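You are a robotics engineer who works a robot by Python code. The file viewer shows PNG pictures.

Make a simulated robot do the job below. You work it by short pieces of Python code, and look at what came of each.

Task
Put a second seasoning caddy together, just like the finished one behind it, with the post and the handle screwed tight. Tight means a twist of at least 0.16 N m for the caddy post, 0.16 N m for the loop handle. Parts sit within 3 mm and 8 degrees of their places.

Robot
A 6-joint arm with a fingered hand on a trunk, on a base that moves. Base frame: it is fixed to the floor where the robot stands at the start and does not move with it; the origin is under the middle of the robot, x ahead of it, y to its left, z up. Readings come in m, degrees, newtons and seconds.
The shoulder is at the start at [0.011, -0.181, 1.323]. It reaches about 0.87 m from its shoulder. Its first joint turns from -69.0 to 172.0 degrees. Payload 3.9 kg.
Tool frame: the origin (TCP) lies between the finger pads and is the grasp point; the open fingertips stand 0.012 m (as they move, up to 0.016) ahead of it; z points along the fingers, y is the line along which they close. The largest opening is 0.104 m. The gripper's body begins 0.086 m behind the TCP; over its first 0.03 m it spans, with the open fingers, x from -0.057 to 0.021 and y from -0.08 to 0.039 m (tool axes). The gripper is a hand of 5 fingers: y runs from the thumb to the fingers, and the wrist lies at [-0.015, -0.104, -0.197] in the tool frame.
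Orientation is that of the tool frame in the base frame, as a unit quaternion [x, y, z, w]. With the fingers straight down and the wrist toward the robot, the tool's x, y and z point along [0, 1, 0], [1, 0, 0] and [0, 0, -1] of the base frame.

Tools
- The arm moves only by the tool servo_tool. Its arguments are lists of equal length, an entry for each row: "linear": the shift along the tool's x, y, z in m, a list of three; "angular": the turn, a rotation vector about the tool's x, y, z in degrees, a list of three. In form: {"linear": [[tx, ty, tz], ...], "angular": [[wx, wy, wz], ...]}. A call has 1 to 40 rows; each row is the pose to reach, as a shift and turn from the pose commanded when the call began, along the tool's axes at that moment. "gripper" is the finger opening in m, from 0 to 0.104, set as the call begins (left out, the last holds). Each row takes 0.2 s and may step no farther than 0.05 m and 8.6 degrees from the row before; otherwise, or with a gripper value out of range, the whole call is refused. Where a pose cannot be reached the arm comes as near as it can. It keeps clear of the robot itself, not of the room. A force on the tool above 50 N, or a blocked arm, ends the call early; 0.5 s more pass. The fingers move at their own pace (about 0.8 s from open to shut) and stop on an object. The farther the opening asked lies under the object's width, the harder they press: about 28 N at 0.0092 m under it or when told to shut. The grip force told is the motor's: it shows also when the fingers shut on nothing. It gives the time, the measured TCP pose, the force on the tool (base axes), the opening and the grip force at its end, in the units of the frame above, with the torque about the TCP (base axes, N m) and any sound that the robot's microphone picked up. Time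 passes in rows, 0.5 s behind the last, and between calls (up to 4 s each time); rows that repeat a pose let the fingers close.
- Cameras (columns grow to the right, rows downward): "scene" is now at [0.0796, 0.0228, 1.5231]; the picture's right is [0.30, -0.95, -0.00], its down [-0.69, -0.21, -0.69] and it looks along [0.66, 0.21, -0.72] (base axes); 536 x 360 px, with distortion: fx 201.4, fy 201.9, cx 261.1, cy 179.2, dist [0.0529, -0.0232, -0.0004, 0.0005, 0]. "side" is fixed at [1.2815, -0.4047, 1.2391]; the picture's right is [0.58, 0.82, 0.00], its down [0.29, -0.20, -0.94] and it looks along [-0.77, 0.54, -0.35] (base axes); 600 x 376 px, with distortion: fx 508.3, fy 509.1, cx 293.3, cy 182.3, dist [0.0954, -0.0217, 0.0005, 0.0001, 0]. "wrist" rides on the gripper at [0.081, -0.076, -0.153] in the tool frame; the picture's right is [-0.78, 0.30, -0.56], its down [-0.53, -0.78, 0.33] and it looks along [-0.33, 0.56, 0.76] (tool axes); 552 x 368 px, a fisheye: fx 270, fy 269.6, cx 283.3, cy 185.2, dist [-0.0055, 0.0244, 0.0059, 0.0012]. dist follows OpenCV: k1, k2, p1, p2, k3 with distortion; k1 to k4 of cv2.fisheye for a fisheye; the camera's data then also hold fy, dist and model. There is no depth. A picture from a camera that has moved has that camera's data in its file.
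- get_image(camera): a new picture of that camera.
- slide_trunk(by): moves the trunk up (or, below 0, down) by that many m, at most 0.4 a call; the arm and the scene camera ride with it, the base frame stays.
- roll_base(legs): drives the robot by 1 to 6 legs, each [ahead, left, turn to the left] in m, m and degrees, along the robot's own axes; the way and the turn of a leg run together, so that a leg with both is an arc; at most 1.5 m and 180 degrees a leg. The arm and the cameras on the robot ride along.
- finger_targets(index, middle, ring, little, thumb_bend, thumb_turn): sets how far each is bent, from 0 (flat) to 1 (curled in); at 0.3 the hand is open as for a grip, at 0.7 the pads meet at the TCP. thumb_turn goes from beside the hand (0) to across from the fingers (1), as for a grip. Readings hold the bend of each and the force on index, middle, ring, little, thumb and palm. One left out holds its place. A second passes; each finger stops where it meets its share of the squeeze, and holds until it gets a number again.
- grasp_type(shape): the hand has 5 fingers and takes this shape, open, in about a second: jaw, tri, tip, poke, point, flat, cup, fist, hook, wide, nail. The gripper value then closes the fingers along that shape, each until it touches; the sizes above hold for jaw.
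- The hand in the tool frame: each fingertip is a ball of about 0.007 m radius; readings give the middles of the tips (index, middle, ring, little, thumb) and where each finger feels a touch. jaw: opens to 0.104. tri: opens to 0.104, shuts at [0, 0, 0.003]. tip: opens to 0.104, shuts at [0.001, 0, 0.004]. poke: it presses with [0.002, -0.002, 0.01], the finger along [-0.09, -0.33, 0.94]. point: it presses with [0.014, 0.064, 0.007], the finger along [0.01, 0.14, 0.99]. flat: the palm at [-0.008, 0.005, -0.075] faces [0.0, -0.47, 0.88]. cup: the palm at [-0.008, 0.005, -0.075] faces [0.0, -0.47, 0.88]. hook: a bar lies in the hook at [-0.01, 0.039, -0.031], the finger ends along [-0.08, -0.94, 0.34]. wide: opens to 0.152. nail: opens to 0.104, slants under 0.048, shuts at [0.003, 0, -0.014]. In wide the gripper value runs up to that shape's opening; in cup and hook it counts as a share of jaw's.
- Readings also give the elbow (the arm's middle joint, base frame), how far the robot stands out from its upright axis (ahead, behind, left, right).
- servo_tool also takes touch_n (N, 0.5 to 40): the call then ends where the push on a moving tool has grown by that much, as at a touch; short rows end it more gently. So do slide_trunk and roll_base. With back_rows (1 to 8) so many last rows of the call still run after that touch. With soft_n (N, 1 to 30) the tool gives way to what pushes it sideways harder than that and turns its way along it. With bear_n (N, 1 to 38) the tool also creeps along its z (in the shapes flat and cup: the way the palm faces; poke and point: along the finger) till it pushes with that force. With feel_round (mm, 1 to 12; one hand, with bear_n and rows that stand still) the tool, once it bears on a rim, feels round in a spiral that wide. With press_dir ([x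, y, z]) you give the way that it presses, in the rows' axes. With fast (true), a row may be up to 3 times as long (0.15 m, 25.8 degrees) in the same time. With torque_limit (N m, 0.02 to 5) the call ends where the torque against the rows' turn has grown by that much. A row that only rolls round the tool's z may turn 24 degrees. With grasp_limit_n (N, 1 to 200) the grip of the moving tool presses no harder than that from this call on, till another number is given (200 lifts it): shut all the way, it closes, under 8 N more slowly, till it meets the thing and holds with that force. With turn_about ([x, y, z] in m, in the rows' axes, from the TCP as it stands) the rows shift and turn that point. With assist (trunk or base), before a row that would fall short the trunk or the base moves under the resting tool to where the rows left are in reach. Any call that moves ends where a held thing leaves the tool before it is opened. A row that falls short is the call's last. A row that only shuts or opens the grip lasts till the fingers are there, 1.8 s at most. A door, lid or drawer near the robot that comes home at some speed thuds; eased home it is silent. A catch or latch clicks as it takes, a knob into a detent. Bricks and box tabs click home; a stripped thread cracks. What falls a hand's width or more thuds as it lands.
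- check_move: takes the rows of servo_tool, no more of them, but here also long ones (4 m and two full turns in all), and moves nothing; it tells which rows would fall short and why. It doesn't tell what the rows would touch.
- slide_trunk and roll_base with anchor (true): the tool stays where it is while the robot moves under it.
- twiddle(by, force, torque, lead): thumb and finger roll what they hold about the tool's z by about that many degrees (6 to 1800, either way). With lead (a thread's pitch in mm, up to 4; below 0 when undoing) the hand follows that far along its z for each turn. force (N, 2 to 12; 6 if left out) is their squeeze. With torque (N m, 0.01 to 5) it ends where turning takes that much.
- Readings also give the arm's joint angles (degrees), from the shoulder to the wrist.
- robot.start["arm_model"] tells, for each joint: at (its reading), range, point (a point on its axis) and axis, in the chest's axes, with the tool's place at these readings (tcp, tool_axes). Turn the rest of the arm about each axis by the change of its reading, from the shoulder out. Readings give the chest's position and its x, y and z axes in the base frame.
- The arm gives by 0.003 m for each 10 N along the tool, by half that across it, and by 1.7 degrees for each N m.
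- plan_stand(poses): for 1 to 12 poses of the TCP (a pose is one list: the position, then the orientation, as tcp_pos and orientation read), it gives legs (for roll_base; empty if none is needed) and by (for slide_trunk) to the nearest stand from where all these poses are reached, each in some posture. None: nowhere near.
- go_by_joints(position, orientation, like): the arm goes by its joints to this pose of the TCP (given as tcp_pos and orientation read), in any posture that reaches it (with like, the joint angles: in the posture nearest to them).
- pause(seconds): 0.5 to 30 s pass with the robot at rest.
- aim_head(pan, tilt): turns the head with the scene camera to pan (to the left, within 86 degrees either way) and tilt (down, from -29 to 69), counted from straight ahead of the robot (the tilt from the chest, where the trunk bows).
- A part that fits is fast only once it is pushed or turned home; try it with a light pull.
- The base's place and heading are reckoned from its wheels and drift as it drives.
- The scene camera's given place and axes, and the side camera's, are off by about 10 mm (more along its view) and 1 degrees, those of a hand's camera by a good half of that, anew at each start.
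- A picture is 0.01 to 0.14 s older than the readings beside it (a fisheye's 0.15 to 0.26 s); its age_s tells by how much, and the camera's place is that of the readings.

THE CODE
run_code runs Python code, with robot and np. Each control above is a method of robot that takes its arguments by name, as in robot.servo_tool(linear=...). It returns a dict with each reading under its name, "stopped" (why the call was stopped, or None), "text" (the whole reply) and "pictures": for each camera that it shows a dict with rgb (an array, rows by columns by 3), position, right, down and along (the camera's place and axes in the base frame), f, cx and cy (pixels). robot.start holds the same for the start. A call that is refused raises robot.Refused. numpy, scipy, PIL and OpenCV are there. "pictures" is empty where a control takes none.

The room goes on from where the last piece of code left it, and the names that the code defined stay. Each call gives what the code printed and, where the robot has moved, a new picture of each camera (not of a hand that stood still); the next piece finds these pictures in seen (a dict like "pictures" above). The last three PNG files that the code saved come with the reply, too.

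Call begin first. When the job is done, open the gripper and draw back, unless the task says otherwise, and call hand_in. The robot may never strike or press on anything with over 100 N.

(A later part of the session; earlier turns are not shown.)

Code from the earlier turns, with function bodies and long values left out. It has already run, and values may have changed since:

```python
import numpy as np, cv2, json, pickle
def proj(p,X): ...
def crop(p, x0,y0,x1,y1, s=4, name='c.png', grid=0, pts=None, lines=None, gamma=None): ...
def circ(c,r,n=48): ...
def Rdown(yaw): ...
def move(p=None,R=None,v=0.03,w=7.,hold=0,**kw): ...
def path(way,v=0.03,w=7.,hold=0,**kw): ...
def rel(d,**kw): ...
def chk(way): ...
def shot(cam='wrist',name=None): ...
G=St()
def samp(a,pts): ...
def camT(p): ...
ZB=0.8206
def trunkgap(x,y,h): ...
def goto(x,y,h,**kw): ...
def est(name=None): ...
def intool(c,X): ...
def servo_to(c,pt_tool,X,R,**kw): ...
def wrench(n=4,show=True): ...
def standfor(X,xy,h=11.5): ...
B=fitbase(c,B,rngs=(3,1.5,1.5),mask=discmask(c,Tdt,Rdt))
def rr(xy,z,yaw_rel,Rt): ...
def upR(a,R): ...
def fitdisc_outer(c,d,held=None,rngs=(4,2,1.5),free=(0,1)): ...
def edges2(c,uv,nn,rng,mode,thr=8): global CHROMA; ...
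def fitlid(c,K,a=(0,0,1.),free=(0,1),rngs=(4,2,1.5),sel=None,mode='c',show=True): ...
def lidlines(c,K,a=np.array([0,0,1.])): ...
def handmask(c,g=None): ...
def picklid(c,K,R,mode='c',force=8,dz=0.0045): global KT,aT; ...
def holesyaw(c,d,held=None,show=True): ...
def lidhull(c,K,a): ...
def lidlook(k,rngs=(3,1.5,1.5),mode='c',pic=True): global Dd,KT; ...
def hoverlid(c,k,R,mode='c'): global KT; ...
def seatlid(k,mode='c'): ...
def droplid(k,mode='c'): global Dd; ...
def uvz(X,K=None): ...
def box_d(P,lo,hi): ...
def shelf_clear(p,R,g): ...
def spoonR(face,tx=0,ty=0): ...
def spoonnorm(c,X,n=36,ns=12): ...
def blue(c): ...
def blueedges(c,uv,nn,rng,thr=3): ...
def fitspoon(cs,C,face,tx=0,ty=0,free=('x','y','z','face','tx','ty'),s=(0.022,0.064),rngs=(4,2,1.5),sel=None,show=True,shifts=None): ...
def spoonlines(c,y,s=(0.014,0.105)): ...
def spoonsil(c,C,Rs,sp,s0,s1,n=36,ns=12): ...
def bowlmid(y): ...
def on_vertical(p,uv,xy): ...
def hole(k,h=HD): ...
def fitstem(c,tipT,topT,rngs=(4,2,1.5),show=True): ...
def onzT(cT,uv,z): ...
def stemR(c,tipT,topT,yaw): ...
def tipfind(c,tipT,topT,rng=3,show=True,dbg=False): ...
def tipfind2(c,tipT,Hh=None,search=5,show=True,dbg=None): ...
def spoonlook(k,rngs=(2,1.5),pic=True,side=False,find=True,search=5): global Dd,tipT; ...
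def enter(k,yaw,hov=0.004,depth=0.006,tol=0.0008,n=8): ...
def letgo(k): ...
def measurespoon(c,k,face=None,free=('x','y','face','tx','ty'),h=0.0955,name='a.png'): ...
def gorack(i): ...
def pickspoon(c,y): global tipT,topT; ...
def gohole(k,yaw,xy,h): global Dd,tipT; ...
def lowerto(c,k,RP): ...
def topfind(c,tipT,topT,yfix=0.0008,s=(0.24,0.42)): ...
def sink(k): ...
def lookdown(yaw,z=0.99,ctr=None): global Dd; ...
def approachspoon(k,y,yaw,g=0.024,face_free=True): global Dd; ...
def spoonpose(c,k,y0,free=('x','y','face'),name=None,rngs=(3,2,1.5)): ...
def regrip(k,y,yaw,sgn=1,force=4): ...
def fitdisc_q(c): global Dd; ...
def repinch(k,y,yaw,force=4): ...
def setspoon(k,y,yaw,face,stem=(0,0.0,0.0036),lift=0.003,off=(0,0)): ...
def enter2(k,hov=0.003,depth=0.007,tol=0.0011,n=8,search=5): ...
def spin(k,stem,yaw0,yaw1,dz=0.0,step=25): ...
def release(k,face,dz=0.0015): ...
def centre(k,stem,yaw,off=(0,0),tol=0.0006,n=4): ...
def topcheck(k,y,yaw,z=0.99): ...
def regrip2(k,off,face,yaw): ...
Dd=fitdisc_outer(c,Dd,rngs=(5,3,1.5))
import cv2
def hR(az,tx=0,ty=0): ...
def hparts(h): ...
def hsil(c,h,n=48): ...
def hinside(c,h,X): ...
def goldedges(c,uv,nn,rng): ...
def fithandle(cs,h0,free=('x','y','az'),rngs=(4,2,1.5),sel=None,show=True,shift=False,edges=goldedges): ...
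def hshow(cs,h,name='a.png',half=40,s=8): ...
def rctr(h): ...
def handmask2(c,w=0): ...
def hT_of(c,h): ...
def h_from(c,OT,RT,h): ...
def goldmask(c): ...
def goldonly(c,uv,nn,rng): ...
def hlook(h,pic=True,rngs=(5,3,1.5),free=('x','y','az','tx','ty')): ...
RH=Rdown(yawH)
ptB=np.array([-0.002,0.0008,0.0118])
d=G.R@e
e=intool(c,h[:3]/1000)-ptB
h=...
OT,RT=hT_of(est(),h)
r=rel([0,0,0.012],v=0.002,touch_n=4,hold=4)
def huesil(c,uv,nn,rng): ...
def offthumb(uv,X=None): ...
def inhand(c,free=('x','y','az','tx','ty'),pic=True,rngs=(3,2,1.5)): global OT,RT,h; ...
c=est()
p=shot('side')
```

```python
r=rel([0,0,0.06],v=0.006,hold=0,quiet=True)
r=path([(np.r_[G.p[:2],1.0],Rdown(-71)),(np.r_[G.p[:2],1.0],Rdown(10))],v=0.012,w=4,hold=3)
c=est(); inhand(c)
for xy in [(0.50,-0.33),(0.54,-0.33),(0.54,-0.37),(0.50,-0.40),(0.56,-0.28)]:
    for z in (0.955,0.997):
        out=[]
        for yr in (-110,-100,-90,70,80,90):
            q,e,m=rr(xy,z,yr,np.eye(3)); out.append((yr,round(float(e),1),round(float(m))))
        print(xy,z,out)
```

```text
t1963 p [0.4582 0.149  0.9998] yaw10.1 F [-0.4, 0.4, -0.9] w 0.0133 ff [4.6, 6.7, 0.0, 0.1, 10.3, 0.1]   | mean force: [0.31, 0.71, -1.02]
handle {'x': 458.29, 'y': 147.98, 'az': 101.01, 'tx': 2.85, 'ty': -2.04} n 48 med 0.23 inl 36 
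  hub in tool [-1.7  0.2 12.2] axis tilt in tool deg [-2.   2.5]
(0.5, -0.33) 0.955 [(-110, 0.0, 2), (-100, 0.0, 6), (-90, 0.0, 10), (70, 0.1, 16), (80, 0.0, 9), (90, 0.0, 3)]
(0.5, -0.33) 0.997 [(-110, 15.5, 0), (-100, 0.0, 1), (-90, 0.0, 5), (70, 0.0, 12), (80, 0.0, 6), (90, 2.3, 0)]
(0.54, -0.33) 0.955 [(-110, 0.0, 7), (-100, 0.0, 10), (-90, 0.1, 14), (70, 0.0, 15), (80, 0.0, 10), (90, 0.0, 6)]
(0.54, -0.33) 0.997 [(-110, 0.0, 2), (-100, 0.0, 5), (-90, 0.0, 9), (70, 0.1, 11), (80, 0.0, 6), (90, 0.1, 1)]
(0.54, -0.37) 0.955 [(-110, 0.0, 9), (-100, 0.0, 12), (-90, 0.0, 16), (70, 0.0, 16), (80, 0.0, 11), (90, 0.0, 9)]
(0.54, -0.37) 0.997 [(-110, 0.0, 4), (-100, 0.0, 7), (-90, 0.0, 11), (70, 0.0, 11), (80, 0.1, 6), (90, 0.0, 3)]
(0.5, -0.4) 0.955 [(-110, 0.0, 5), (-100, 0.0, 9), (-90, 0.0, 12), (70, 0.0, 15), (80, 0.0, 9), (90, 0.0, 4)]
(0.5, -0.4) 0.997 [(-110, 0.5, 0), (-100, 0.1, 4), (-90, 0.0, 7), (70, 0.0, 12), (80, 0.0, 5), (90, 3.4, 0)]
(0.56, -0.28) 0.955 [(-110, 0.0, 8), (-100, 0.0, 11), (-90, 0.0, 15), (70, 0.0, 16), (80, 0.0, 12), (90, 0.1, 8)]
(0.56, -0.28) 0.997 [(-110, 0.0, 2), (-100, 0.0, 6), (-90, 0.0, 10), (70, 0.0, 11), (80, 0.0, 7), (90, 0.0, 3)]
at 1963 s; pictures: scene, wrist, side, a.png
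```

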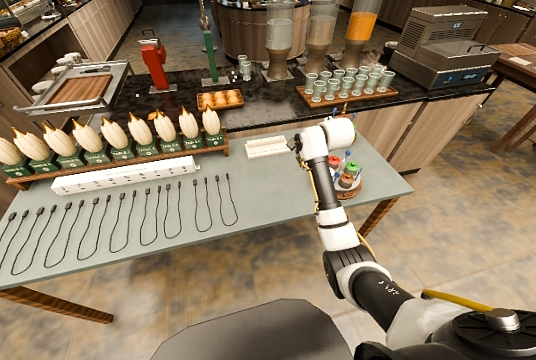

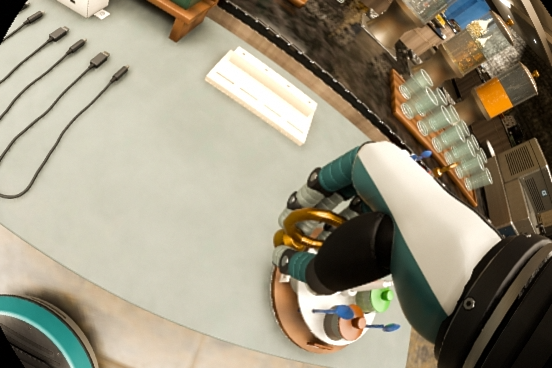

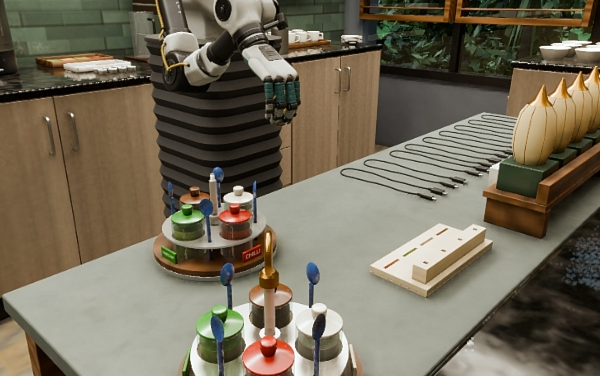

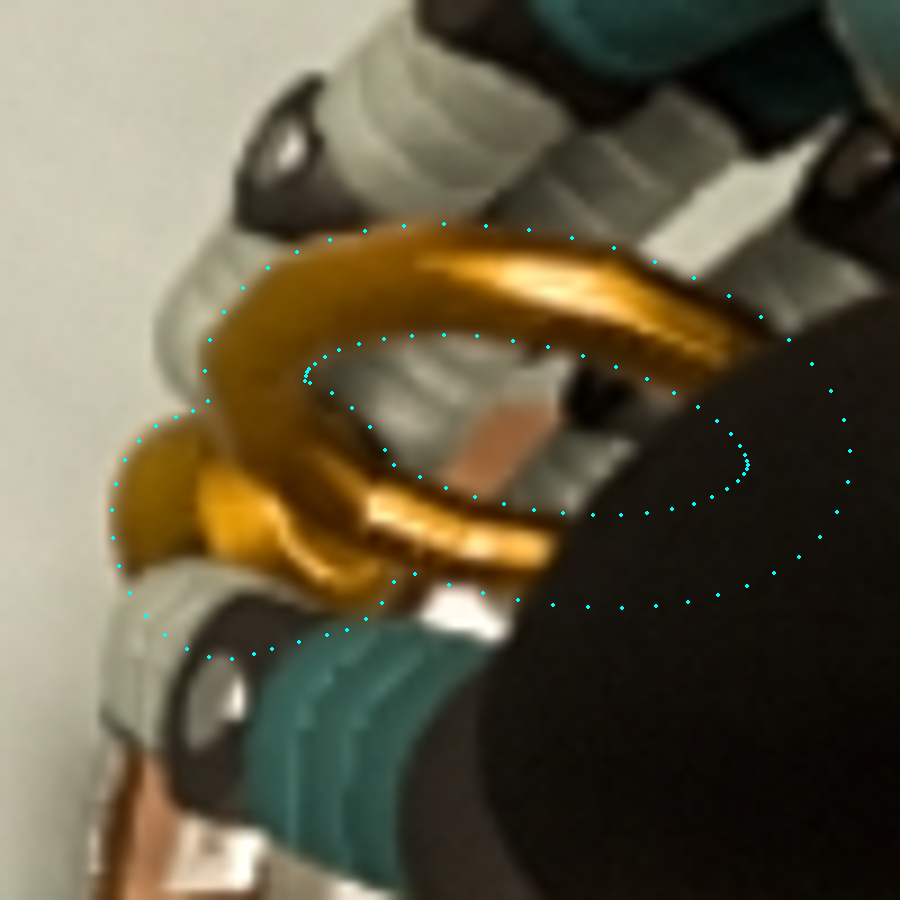

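```python
rel([0,0,0.02],v=0.01,quiet=True)
st=standfor(Dd,(0.55,-0.35),11.5); print(np.round(st,3),trunkgap(*st))
goto(*st)
way=[(np.r_[Dd[:2],1.02],Rdown(50)),(np.r_[Dd[:2],1.01],Rdown(90))]; print(chk(way+[(np.r_[Dd[:2],0.95],Rdown(90))]))
r=path(way,v=0.012,w=4,hold=5)
c=est(); Dd=fitdisc_outer(c,Dd,rngs=(10,5,2,1.5)); B[:2]=Dd[:2]; inhand(c,pic=False)
L=[proj(c,circ([Dd[0],Dd[1],ZB+hh_],r_)) for hh_,r_ in ((0.126,0.003),(0.115,0.0055),(0.049,0.0055))]
crop(c,200,215,300,290,11,'a.png',lines=L)
```

```text
[-0.074  0.193 11.5  ] 0.268099105782476
roll t1966 p [0.5228 0.0145 1.0207] yaw10.1 F [-0.4, 0.0, -1.4] w 0.0134 ff [5.0, 6.9, 0.0, 0.0, 10.1, 0.1]  
  base [-0.0708, 0.1923, 11.5] q [27.5, 11.3, 0.0, 102.2, 10.1, -92.4, 3.4]
(np.float64(0.1), np.float64(6.0), array([  49.,   24.,    0.,   52.,   54., -102.,  -85.]))
 t1971 p [ 0.5342 -0.0412  1.0082] yaw89.7 F [0.1, -0.2, -1.6] w 0.0126 ff [4.1, 7.8, 0.0, 0.0, 11.0, 0.0]   | mean force: [0.05, -0.02, -0.89]
Traceback (most recent call last):
  File "code127", line 7, in fitdisc_outer
    return fitdisc(c,d,free=free,rngs=rngs,mask=occl(c,held),bright=120)
  File "code66", line 16, in fitdisc
    col=samp(c['rgb'].astype(float),e-2*n); ok&=~inhand(uv)&(col.min(1)>bright)
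                                                 ~~~~~~^^^^
  File "code241", line 17, in inhand
    h=fithandle(c,h_from(c,OT,RT,h),free=free,rngs=rngs,sel=offthumb,edges=huesil); OT,RT=hT_of(c,h)
                  ~~~~~~^^^^^^^^^^^
  File "code231", line 6, in h_from
    O=c['tp']+c['tR']@OT; Rr=c['tR']@RT; z=h.copy(); z[:3]=O*1000; z[3]=np.degrees(np.arctan2(Rr[1,0],Rr[0,0])); z[4:6]=np.degrees(Rr[:2,2]/Rr[2,2]); return z
      ~^^^^^^
IndexError: only integers, slices (`:`), ellipsis (`...`), numpy.newaxis (`None`) and integer or boolean arrays are valid indices
at 1971 s; pictures: scene, wrist, side
```

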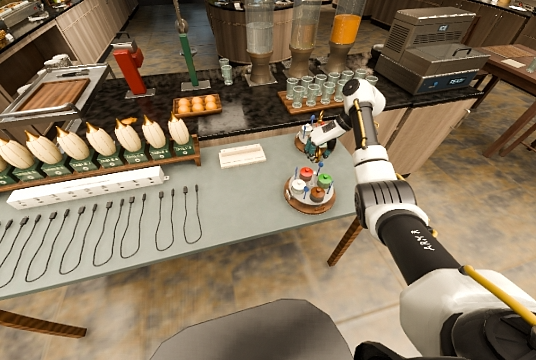

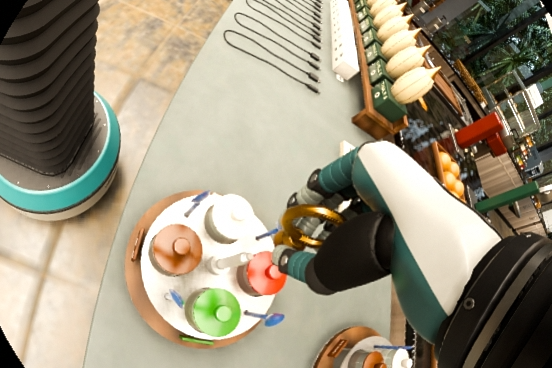

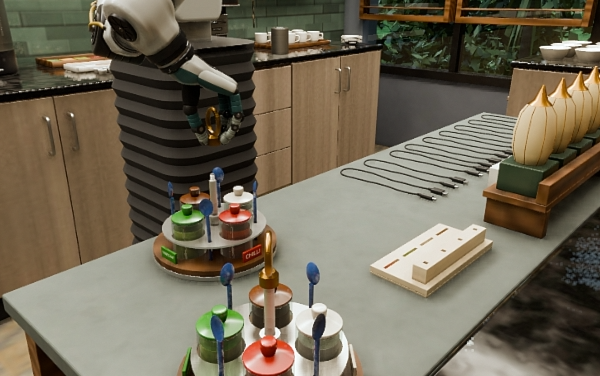

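```python
hinhand=inhand
def inhand(uv):
    poly=np.array([[268,262],[270,205],[283,185],[318,155],[365,135],[400,140],[552,200],[552,368],[420,368],[395,300],[330,312],[272,296]],np.float32)
    return np.array([cv2.pointPolygonTest(poly,(float(u[0]),float(u[1])),False)>=0 for u in uv])
import types
def names(co):
    s=set(co.co_names)
    for k in co.co_consts:
        if isinstance(k,types.CodeType): s|=names(k)
    return s
new={'HN','OT','RT','RH','hT','centre','release','spin','h','S','e','d','z','L','I','hb','res','hR','ptR','ptB','views','hlook','hshow','hsil','st','way'}
for k,f in list(globals().items()):
    if isinstance(f,types.FunctionType):
        u=names(f.__code__)&new
        if u: print(k,u)
c=est(); Dd=fitdisc_outer(c,Dd,rngs=(10,5,2,1.5)); B[:2]=Dd[:2]; hinhand(c,pic=False)
L=[proj(c,circ([Dd[0],Dd[1],ZB+hh_],r_)) for hh_,r_ in ((0.126,0.003),(0.115,0.0055),(0.049,0.0055))]
crop(c,200,215,300,290,11,'a.png',lines=L)
p=shot('side'); crop(p,190,125,240,200,11,'b.png',grid=10)
```

```text
hparts {'hR'}
fithandle {'HN', 'hsil'}
hshow {'hsil'}
hlook {'hshow'}
hinhand {'OT', 'hshow', 'h', 'RT'}
disc [ 0.5338 -0.0447  0.8531 11.6     0.0561  0.0275  0.0901] n 104 med 0.14 inl 99
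handle {'x': 536.88, 'y': -38.56, 'az': -184.35, 'tx': -2.54, 'ty': 1.75} n 50 med 0.31 inl 31 
  hub in tool [-2.7  0.7 12.2] axis tilt in tool deg [2.7 2.1]
at 1971 s; pictures: a.png, b.png
```

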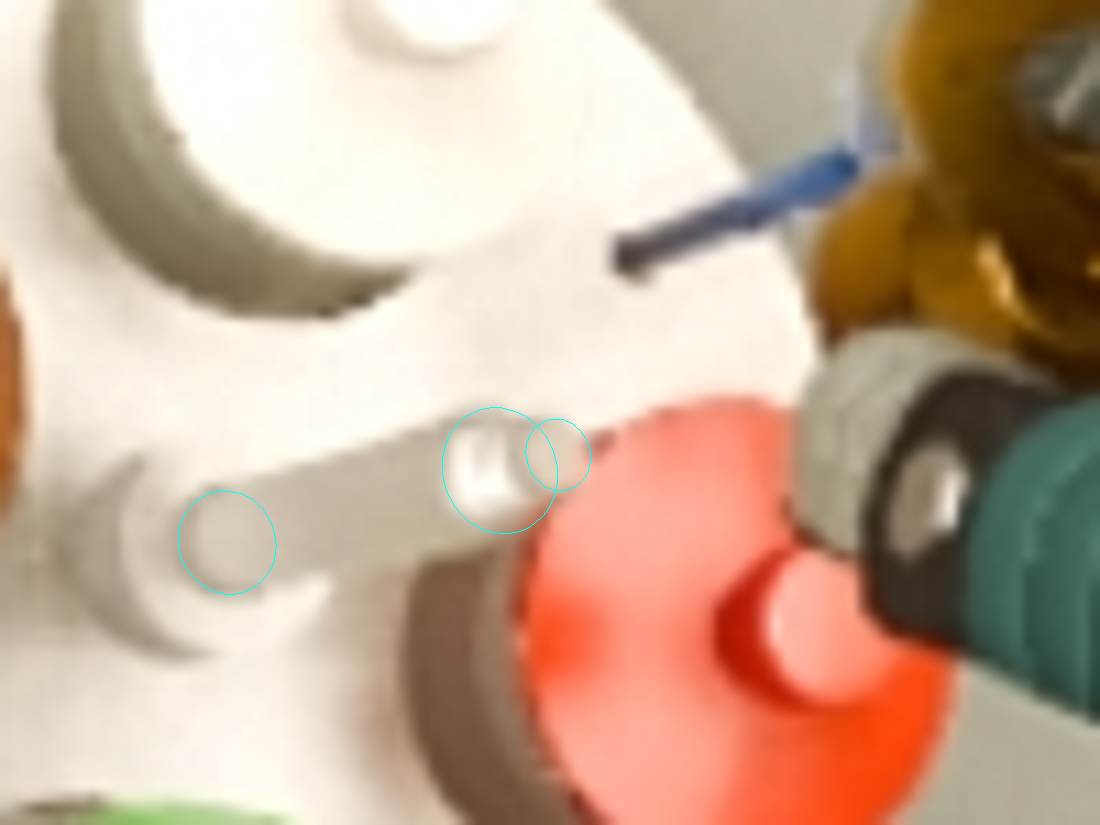

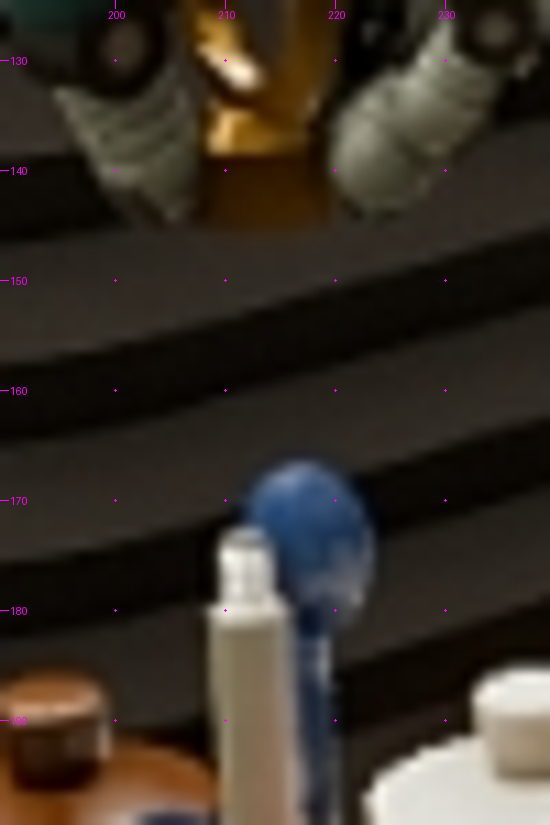

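```python
HS=0.126
stud=lambda dz=0:np.array([Dd[0],Dd[1],ZB+HS+dz])
servo_to(c,OT,stud(0.026),Rdown(90),v=0.005,hold=5)
c=est(); fitdisc_q(c); hinhand(c); print(G.last['fingertips'],G.last.get('touch'),G.last['finger forces'])
L=[proj(c,circ([Dd[0],Dd[1],ZB+hh_],r_)) for hh_,r_ in ((0.126,0.0038),(0.115,0.006),(0.049,0.006))]
crop(c,220,215,300,275,13,'c.png',lines=L)
p=shot('side'); crop(p,190,135,240,195,13,'b.png',grid=10)
print('hub - stud',((c['tp']+c['tR']@OT-stud())*1000).round(1))
```

```text
handle {'x': 533.8, 'y': -45.27, 'az': 179.97, 'tx': -2.75, 'ty': 2.58} n 54 med 0.43 inl 32 
  hub in tool [-2.7  0.7 12.2] axis tilt in tool deg [2.5 2.4]
[[0.0058, 0.013, 0.0041], [-0.0102, 0.0135, 0.0045], [-0.027, 0.0079, -0.0002], [-0.0433, 0.0108, -0.0122], [0.002, -0.0137, 0.0025]] [[0.0042, 0.0093, 0.0027], [-0.0099, 0.0106, 0.0039], None, None, [-0.0014, -0.0095, 0.0016]] [4.1, 7.8, 0.1, 0.1, 11.0, 0.0]
hub - stud [-0.9 -1.  26. ]
at 1973 s; pictures: scene, wrist, side, a.png, c.png, b.png
```

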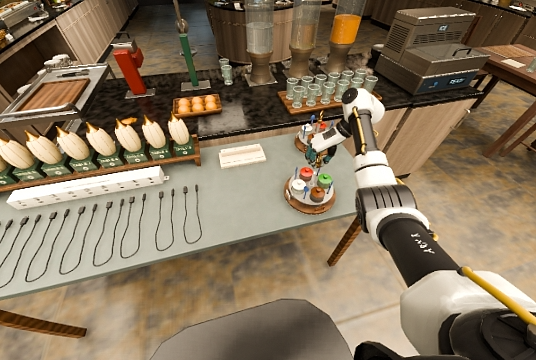

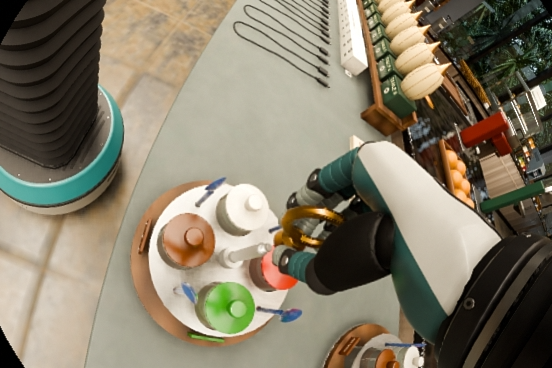

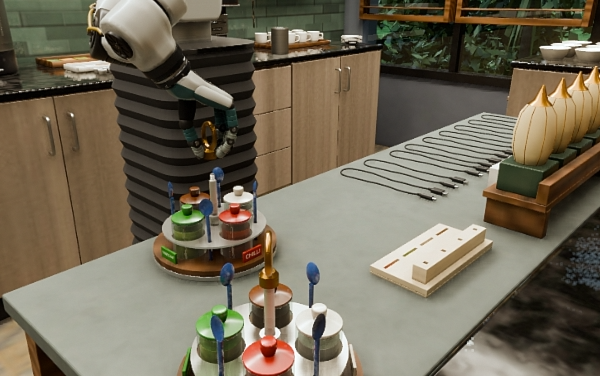

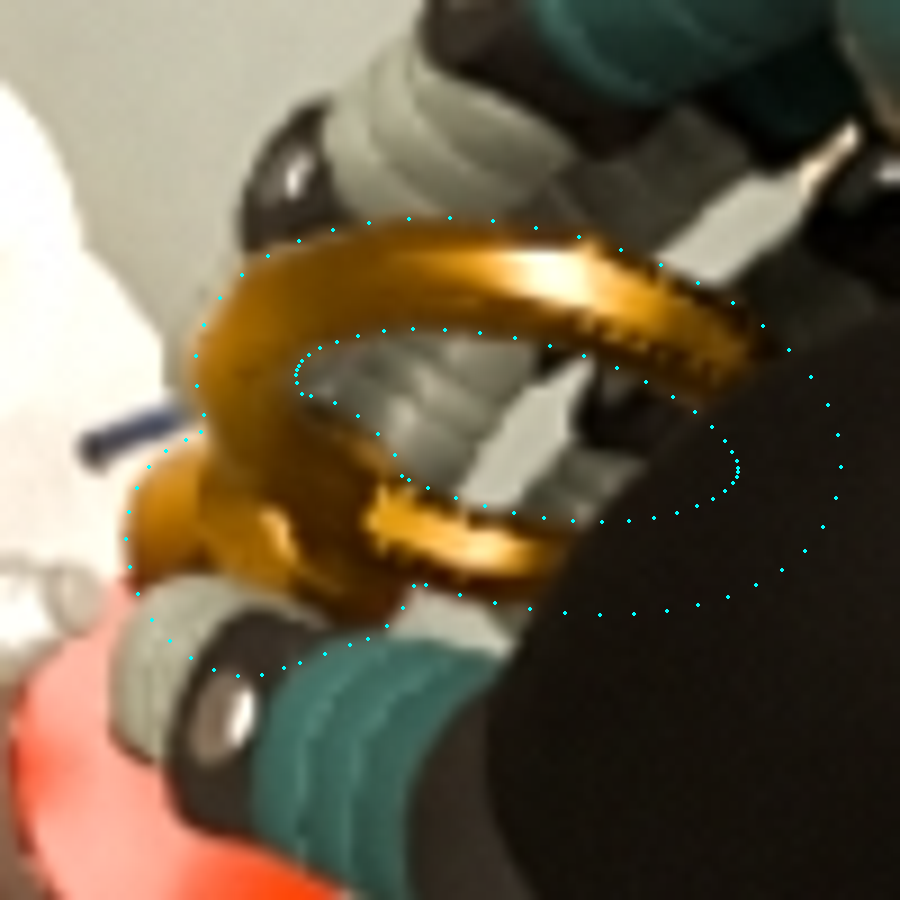

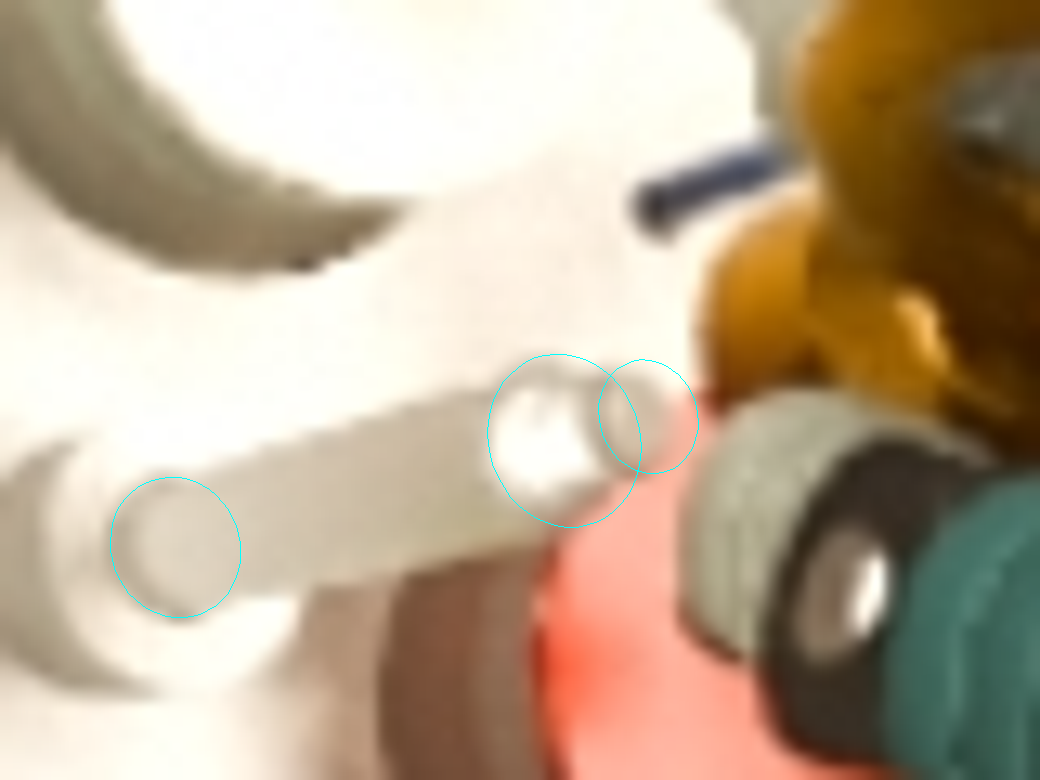

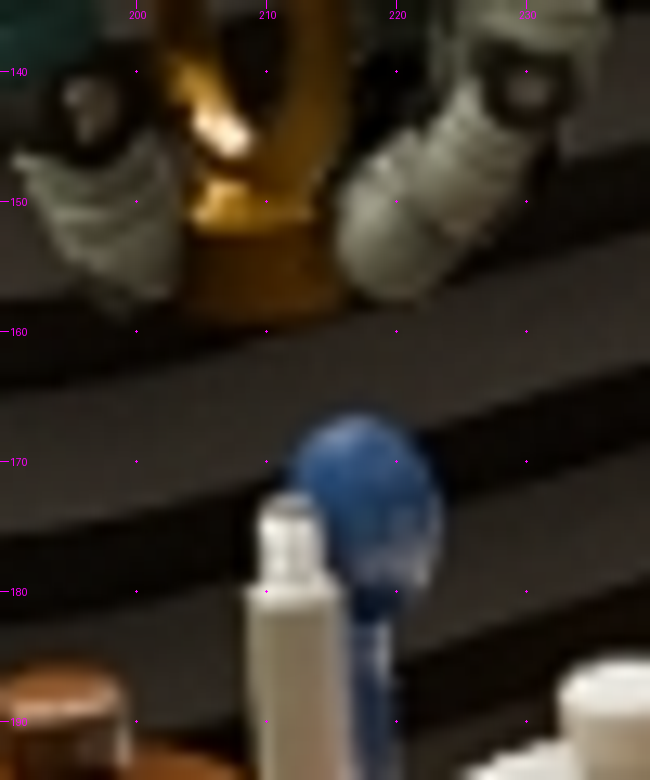

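```python
HS=0.124
def sidecam(c=None):
    p=dict(shot('side')); u=proj(p,stud()); p['cx']+=211.9-u[0]; p['cy']+=173.6-u[1]; return p
def anyedge(c,uv,nn,rng):
    if c['rgb'].shape[1]!=600: 
        off,ok=huesil(c,uv,nn,rng); return off,ok&offthumb(uv)
    im=c['rgb'].astype(float); g=np.dstack([np.sqrt(np.clip(im[...,0]-im[...,2],0,None))]*3)
    s=np.arange(-rng,rng+0.01,0.2); P=uv[:,None]+s[None,:,None]*nn[:,None]
    f=lambda o:samp(g,(P+o*nn[:,None]).reshape(-1,2))[:,0].reshape(len(uv),-1)
    d=f(-0.6)-f(0.6); i=d.argmax(1); return s[i],(d.max(1)>1.0)&(i>0)&(i<len(s)-1)
ps=sidecam(); print(proj(ps,stud(-0.012)),proj(ps,stud(0.03)))
h2=h.copy(); h2[:3]+=[-0.8,-0.8,1.6]
h2=fithandle([c,ps],h2,free=('x','y','z','az','tx','ty'),rngs=(2.5,2,1.5),edges=anyedge)
print('hub - stud',(h2[:3]-stud()*1000).round(1),'OT',(hT_of(c,h2)[0]*1000).round(1))
hshow(ps,h2,'b.png',half=26,s=16); hshow(c,h2,'a.png',half=50,s=9)
```

```text
[212.2864 180.1965] [210.9059 156.8228]
handle {'x': 533.34, 'y': -45.93, 'z': 973.75, 'az': 180.63, 'tx': -3.79, 'ty': 2.19} n 150 med 0.31 inl 104 
hub - stud [-1.3 -1.6 29.1] OT [-2.3  0.  11.1]
at 1973 s; pictures: b.png, a.png
```

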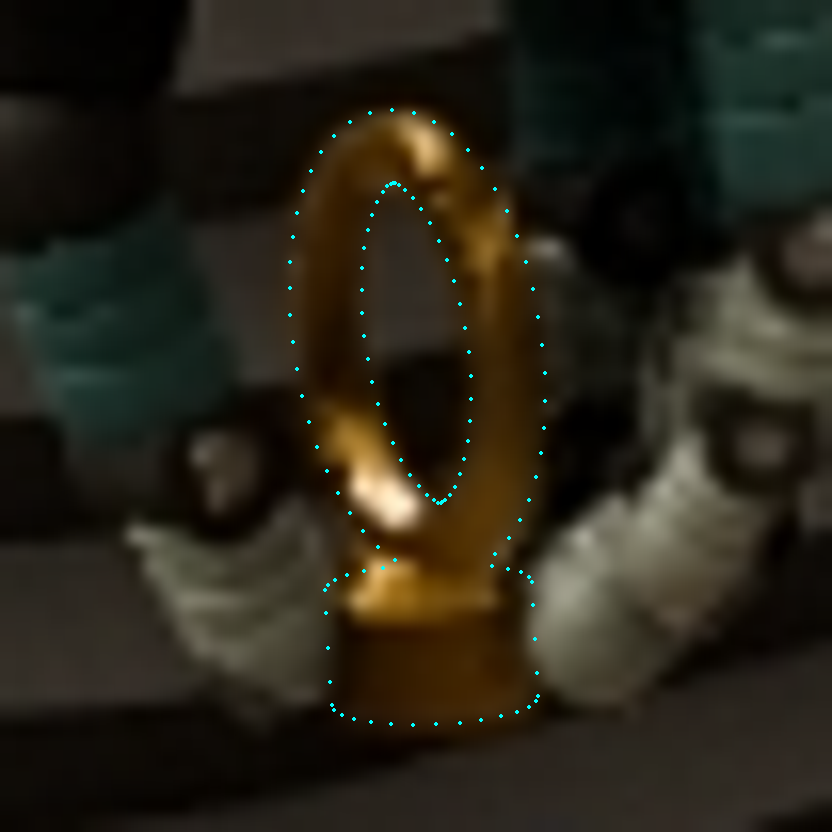

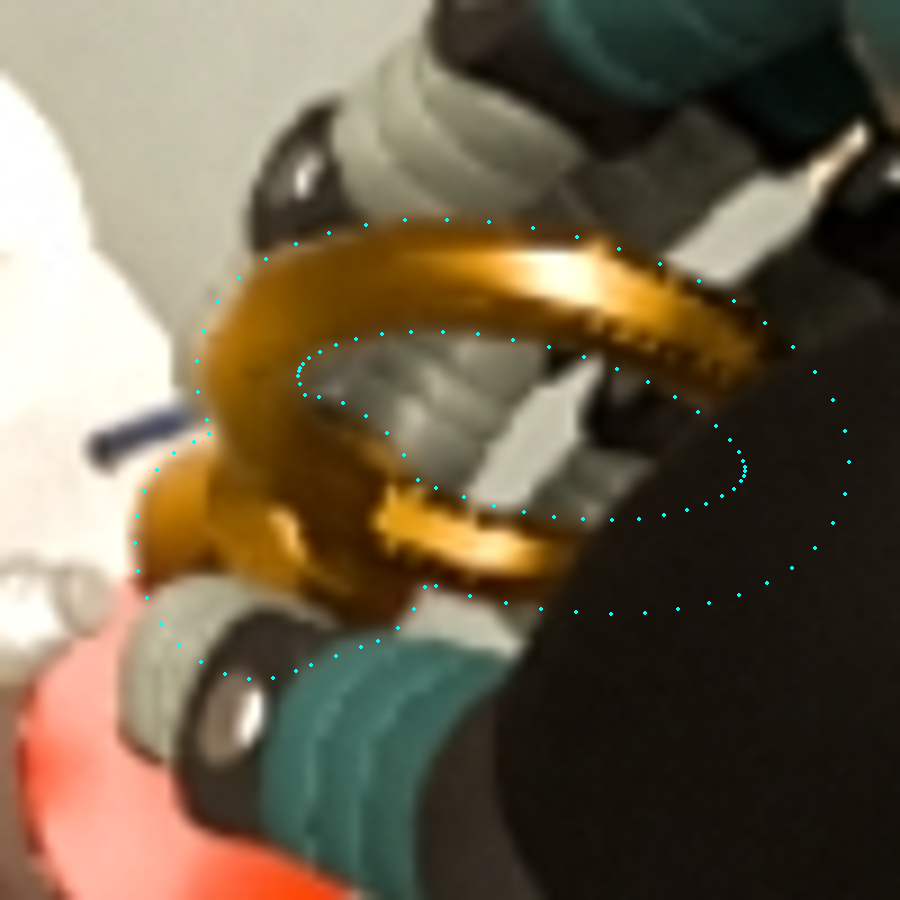

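```python
h=h2; OT,RT=hT_of(c,h)
def both(pic=True,free=('x','y','z','az','tx','ty')):
    global h,OT,RT
    c=est(); fitdisc_q(c); ps=sidecam()
    h=fithandle([c,ps],h_from(c,OT,RT,h),free=free,rngs=(3,2,1.5),edges=anyedge,show=False); OT,RT=hT_of(c,h)
    print('t%.1f hub - stud'%G.last['clock'],(h[:3]-stud()*1000).round(1),'tilt',h[4:6].round(1),'az %.1f'%h[3],'OT',(OT*1000).round(1),G.last['finger forces'])
    if pic: hshow(ps,h,'b.png',half=32,s=13); hshow(c,h,'a.png',half=50,s=9)
    return c
def Rup(yaw): R=Rdown(yaw); return upR(R@RT[:,2],R)
R1=Rup(84); print(np.degrees(np.arccos(-R1[2,2])),(R1@RT[:,2]).round(4),chk([(stud(0.015),R1)]))
servo_to(c,OT,stud(0.012),R1,v=0.004,w=2,hold=4)
c=both(False)
servo_to(c,OT,stud(0.004),Rup(84),v=0.002,w=2,hold=4)
c=both()
```

```text
4.090789446452671 [-0.  0.  1.] (np.float64(0.1), np.float64(13.0), array([  49.,   26.,    0.,   51.,   57., -102.,  -78.]))
t1974.9 hub - stud [ 0.9  0.2 12.5] tilt [1. 1.] az 174.0 OT [-2.5 -0.3 11.2] [4.0, 6.6, 0.0, 0.0, 10.1, 0.0]
t1976.8 hub - stud [-0.3 -0.   5.7] tilt [ 1.1 -0.7] az 174.0 OT [-2.2 -0.7 10.4] [5.1, 6.3, 0.0, 0.1, 10.1, 0.0]
at 1977 s; pictures: scene, wrist, side, b.png, a.png
```

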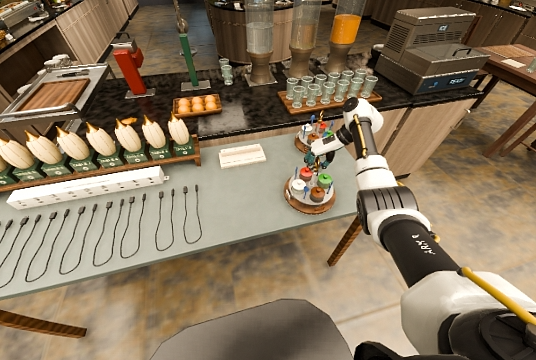

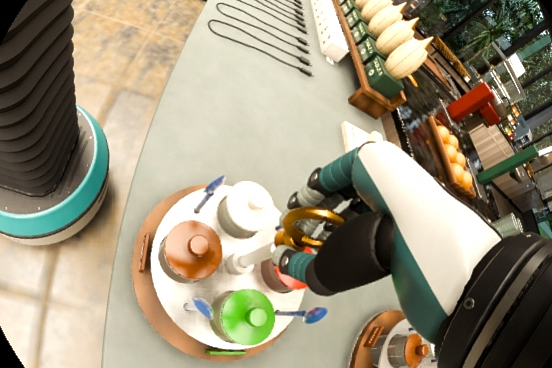

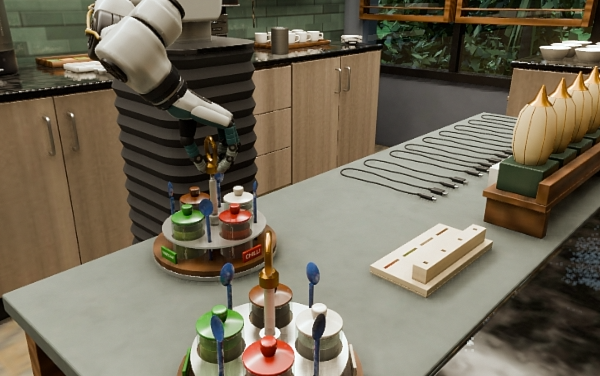

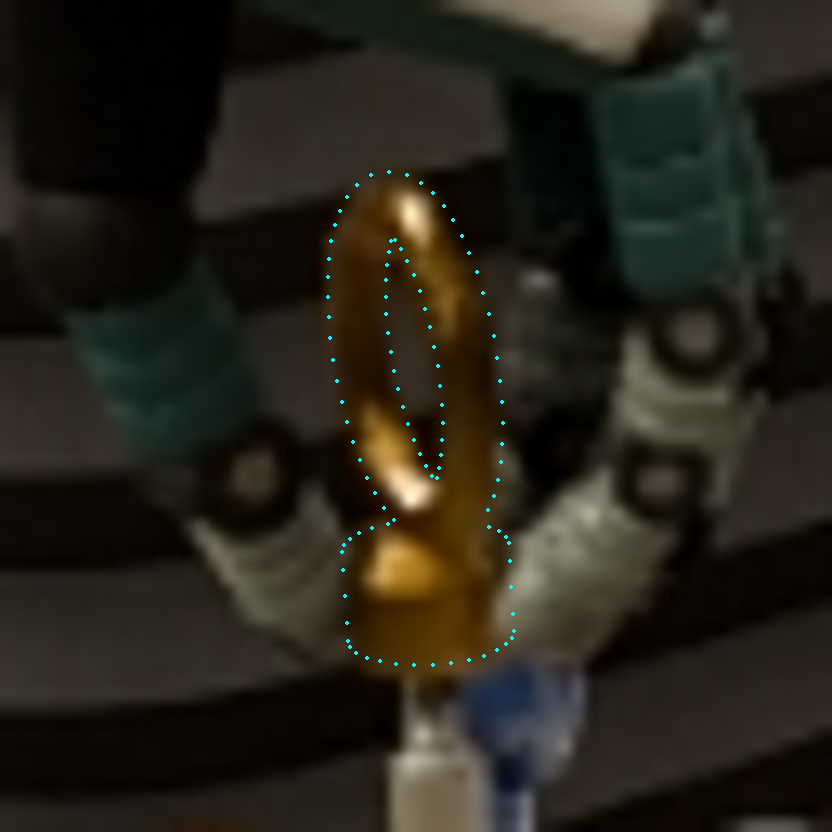

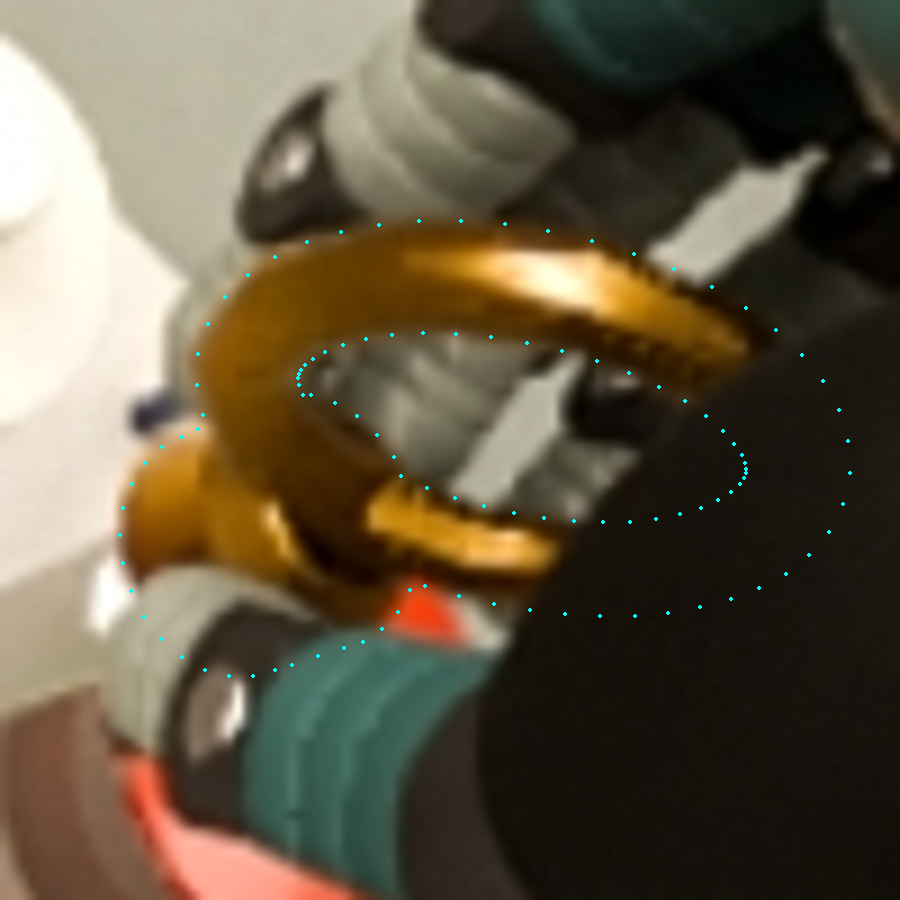

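```python
F0,M0=wrench(3)
z0=G.p[2]
r=rel([0.0002,0,-0.016],v=0.0007,touch_n=2,hold=1)
move(hold=3); print('went down mm',(z0-G.last['tcp_pos'][2])*1000, r.get('sound'))
c=both()
```

```text
F [-0.04 -0.13 -0.72] M [0.    0.013 0.   ] Mz about axis 0.000 ff [5.1, 6.3, 0.0, 0.0, 10.1, 0.1] w 0.0147 
!! err 0.0063 0.2
 t1981 p [ 0.5321 -0.045   0.951 ] yaw83.6 F [-2.5, 0.4, -0.4] w 0.0146 ff [5.3, 5.3, 0.0, 0.1, 10.7, 0.0] STOP:stopped in row 12: the force on the tool changed by as much  
 t1982 p [ 0.5323 -0.045   0.9512] yaw83.6 F [-2.2, -0.8, 0.3] w 0.0138 ff [4.6, 5.4, 0.0, 0.1, 11.4, 0.0]   | mean force: [-2.61, -1.0, 0.11]
went down mm 9.682771954916735 None
t1982.2 hub - stud [-0.2 -0.2 -3.6] tilt [ 0.1 -0.2] az 174.4 OT [-2.1 -0.4 10.4] [4.6, 5.4, 0.0, 0.1, 11.4, 0.0]
at 1982 s; pictures: scene, wrist, side, b.png, a.png
```

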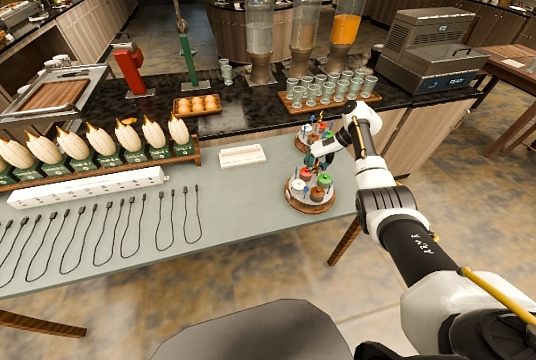

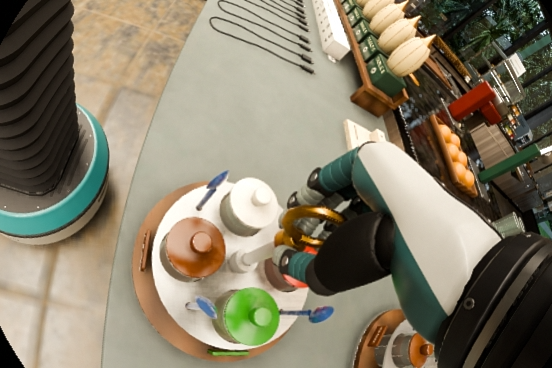

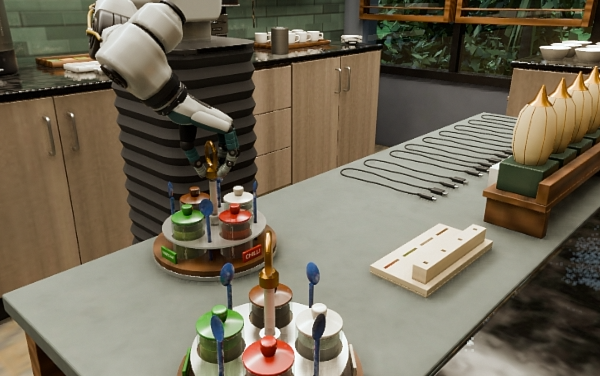

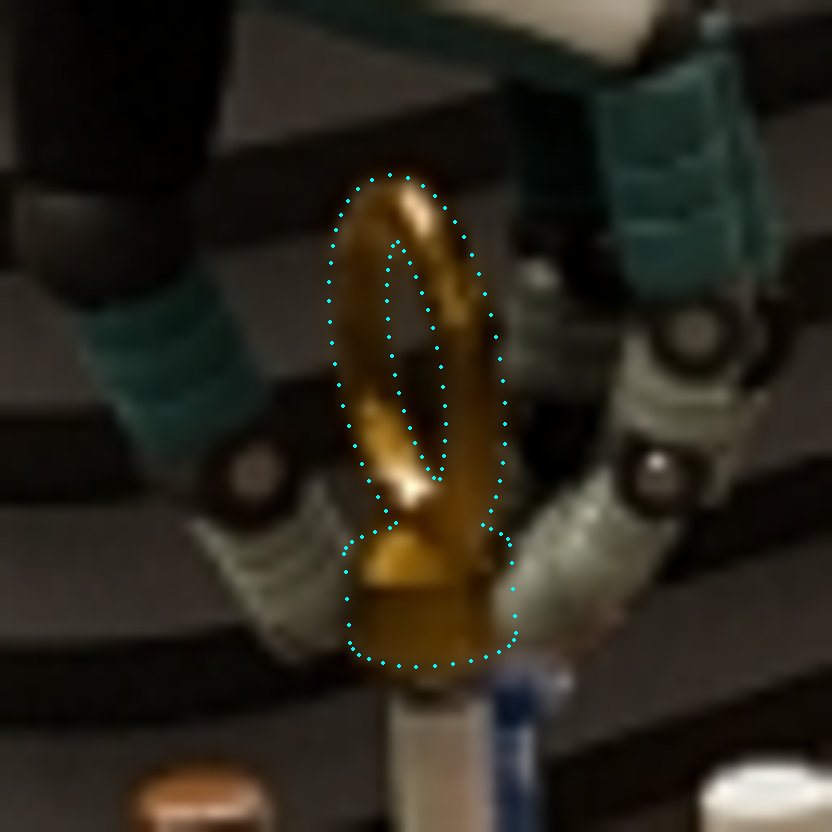

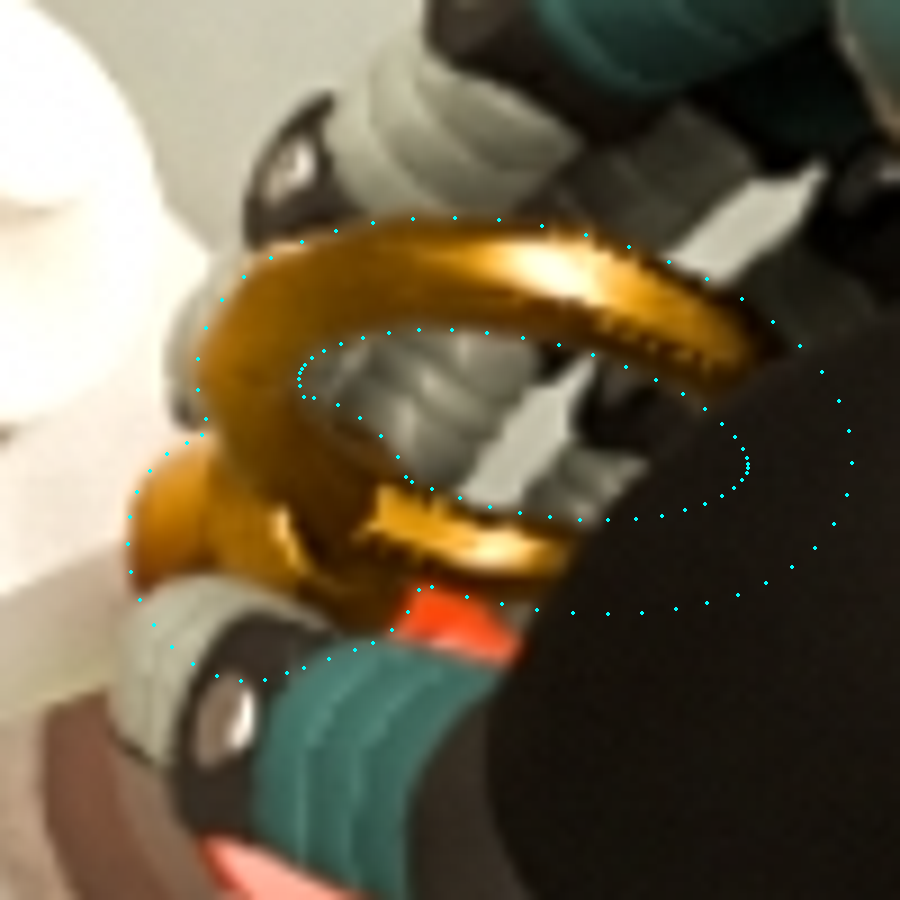

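```python
def relax(n=3,k=0.00025,fz=None,tol=0.7):
    for i in range(n):
        r=move(hold=3,quiet=True); F=np.array(r['mean force']); print('  F',F,'z %.4f'%r['tcp_pos'][2])
        dz=0 if fz is None else np.clip((F[2]-fz)*0.0003,-0.001,0.001)
        if np.hypot(*F[:2])<tol and abs(dz)<0.0002: break
        rel(np.r_[np.clip(F[:2]*k,-0.001,0.001),dz],hold=1,quiet=True)
    return F
relax(4)
z0=G.last['tcp_pos'][2]
r=rel([0,0,-0.005],v=0.0005,touch_n=2.5,hold=1); move(hold=3); print('went down mm',(z0-G.last['tcp_pos'][2])*1000)
relax(3)
c=both()
```

```text
F [-2.52 -1.08  0.45] z 0.9512
  F [-0.6  -0.8   0.07] z 0.9512
  F [ 0.12  0.95 -0.03] z 0.9512
  F [0.2  1.57 0.3 ] z 0.9533
!! err 0.0072 0.0
 t1990 p [ 0.5322 -0.0445  0.9531] yaw83.6 F [-2.2, -0.2, 0.1] w 0.0134 ff [4.6, 5.4, 0.1, 0.0, 10.6, 0.0] STOP:stopped in row 4: the force on the tool changed by as much a 
 t1990 p [ 0.5322 -0.0444  0.9531] yaw83.6 F [-1.8, -0.4, 1.3] w 0.0134 ff [4.5, 5.3, 0.0, 0.0, 10.7, 0.0]   | mean force: [-2.17, -0.46, 1.04]
went down mm 0.200000000000089
  F [-2.07 -0.34  1.33] z 0.9531
  F [-0.63 -0.18  0.1 ] z 0.9519
t1992.7 hub - stud [-0.2 -0.4 -3.5] tilt [-0.5  0.2] az 174.1 OT [-2.9 -0.6 10.3] [5.6, 5.7, 0.0, 0.1, 10.5, 0.1]
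at 1993 s; pictures: scene, wrist, side, b.png, a.png
```

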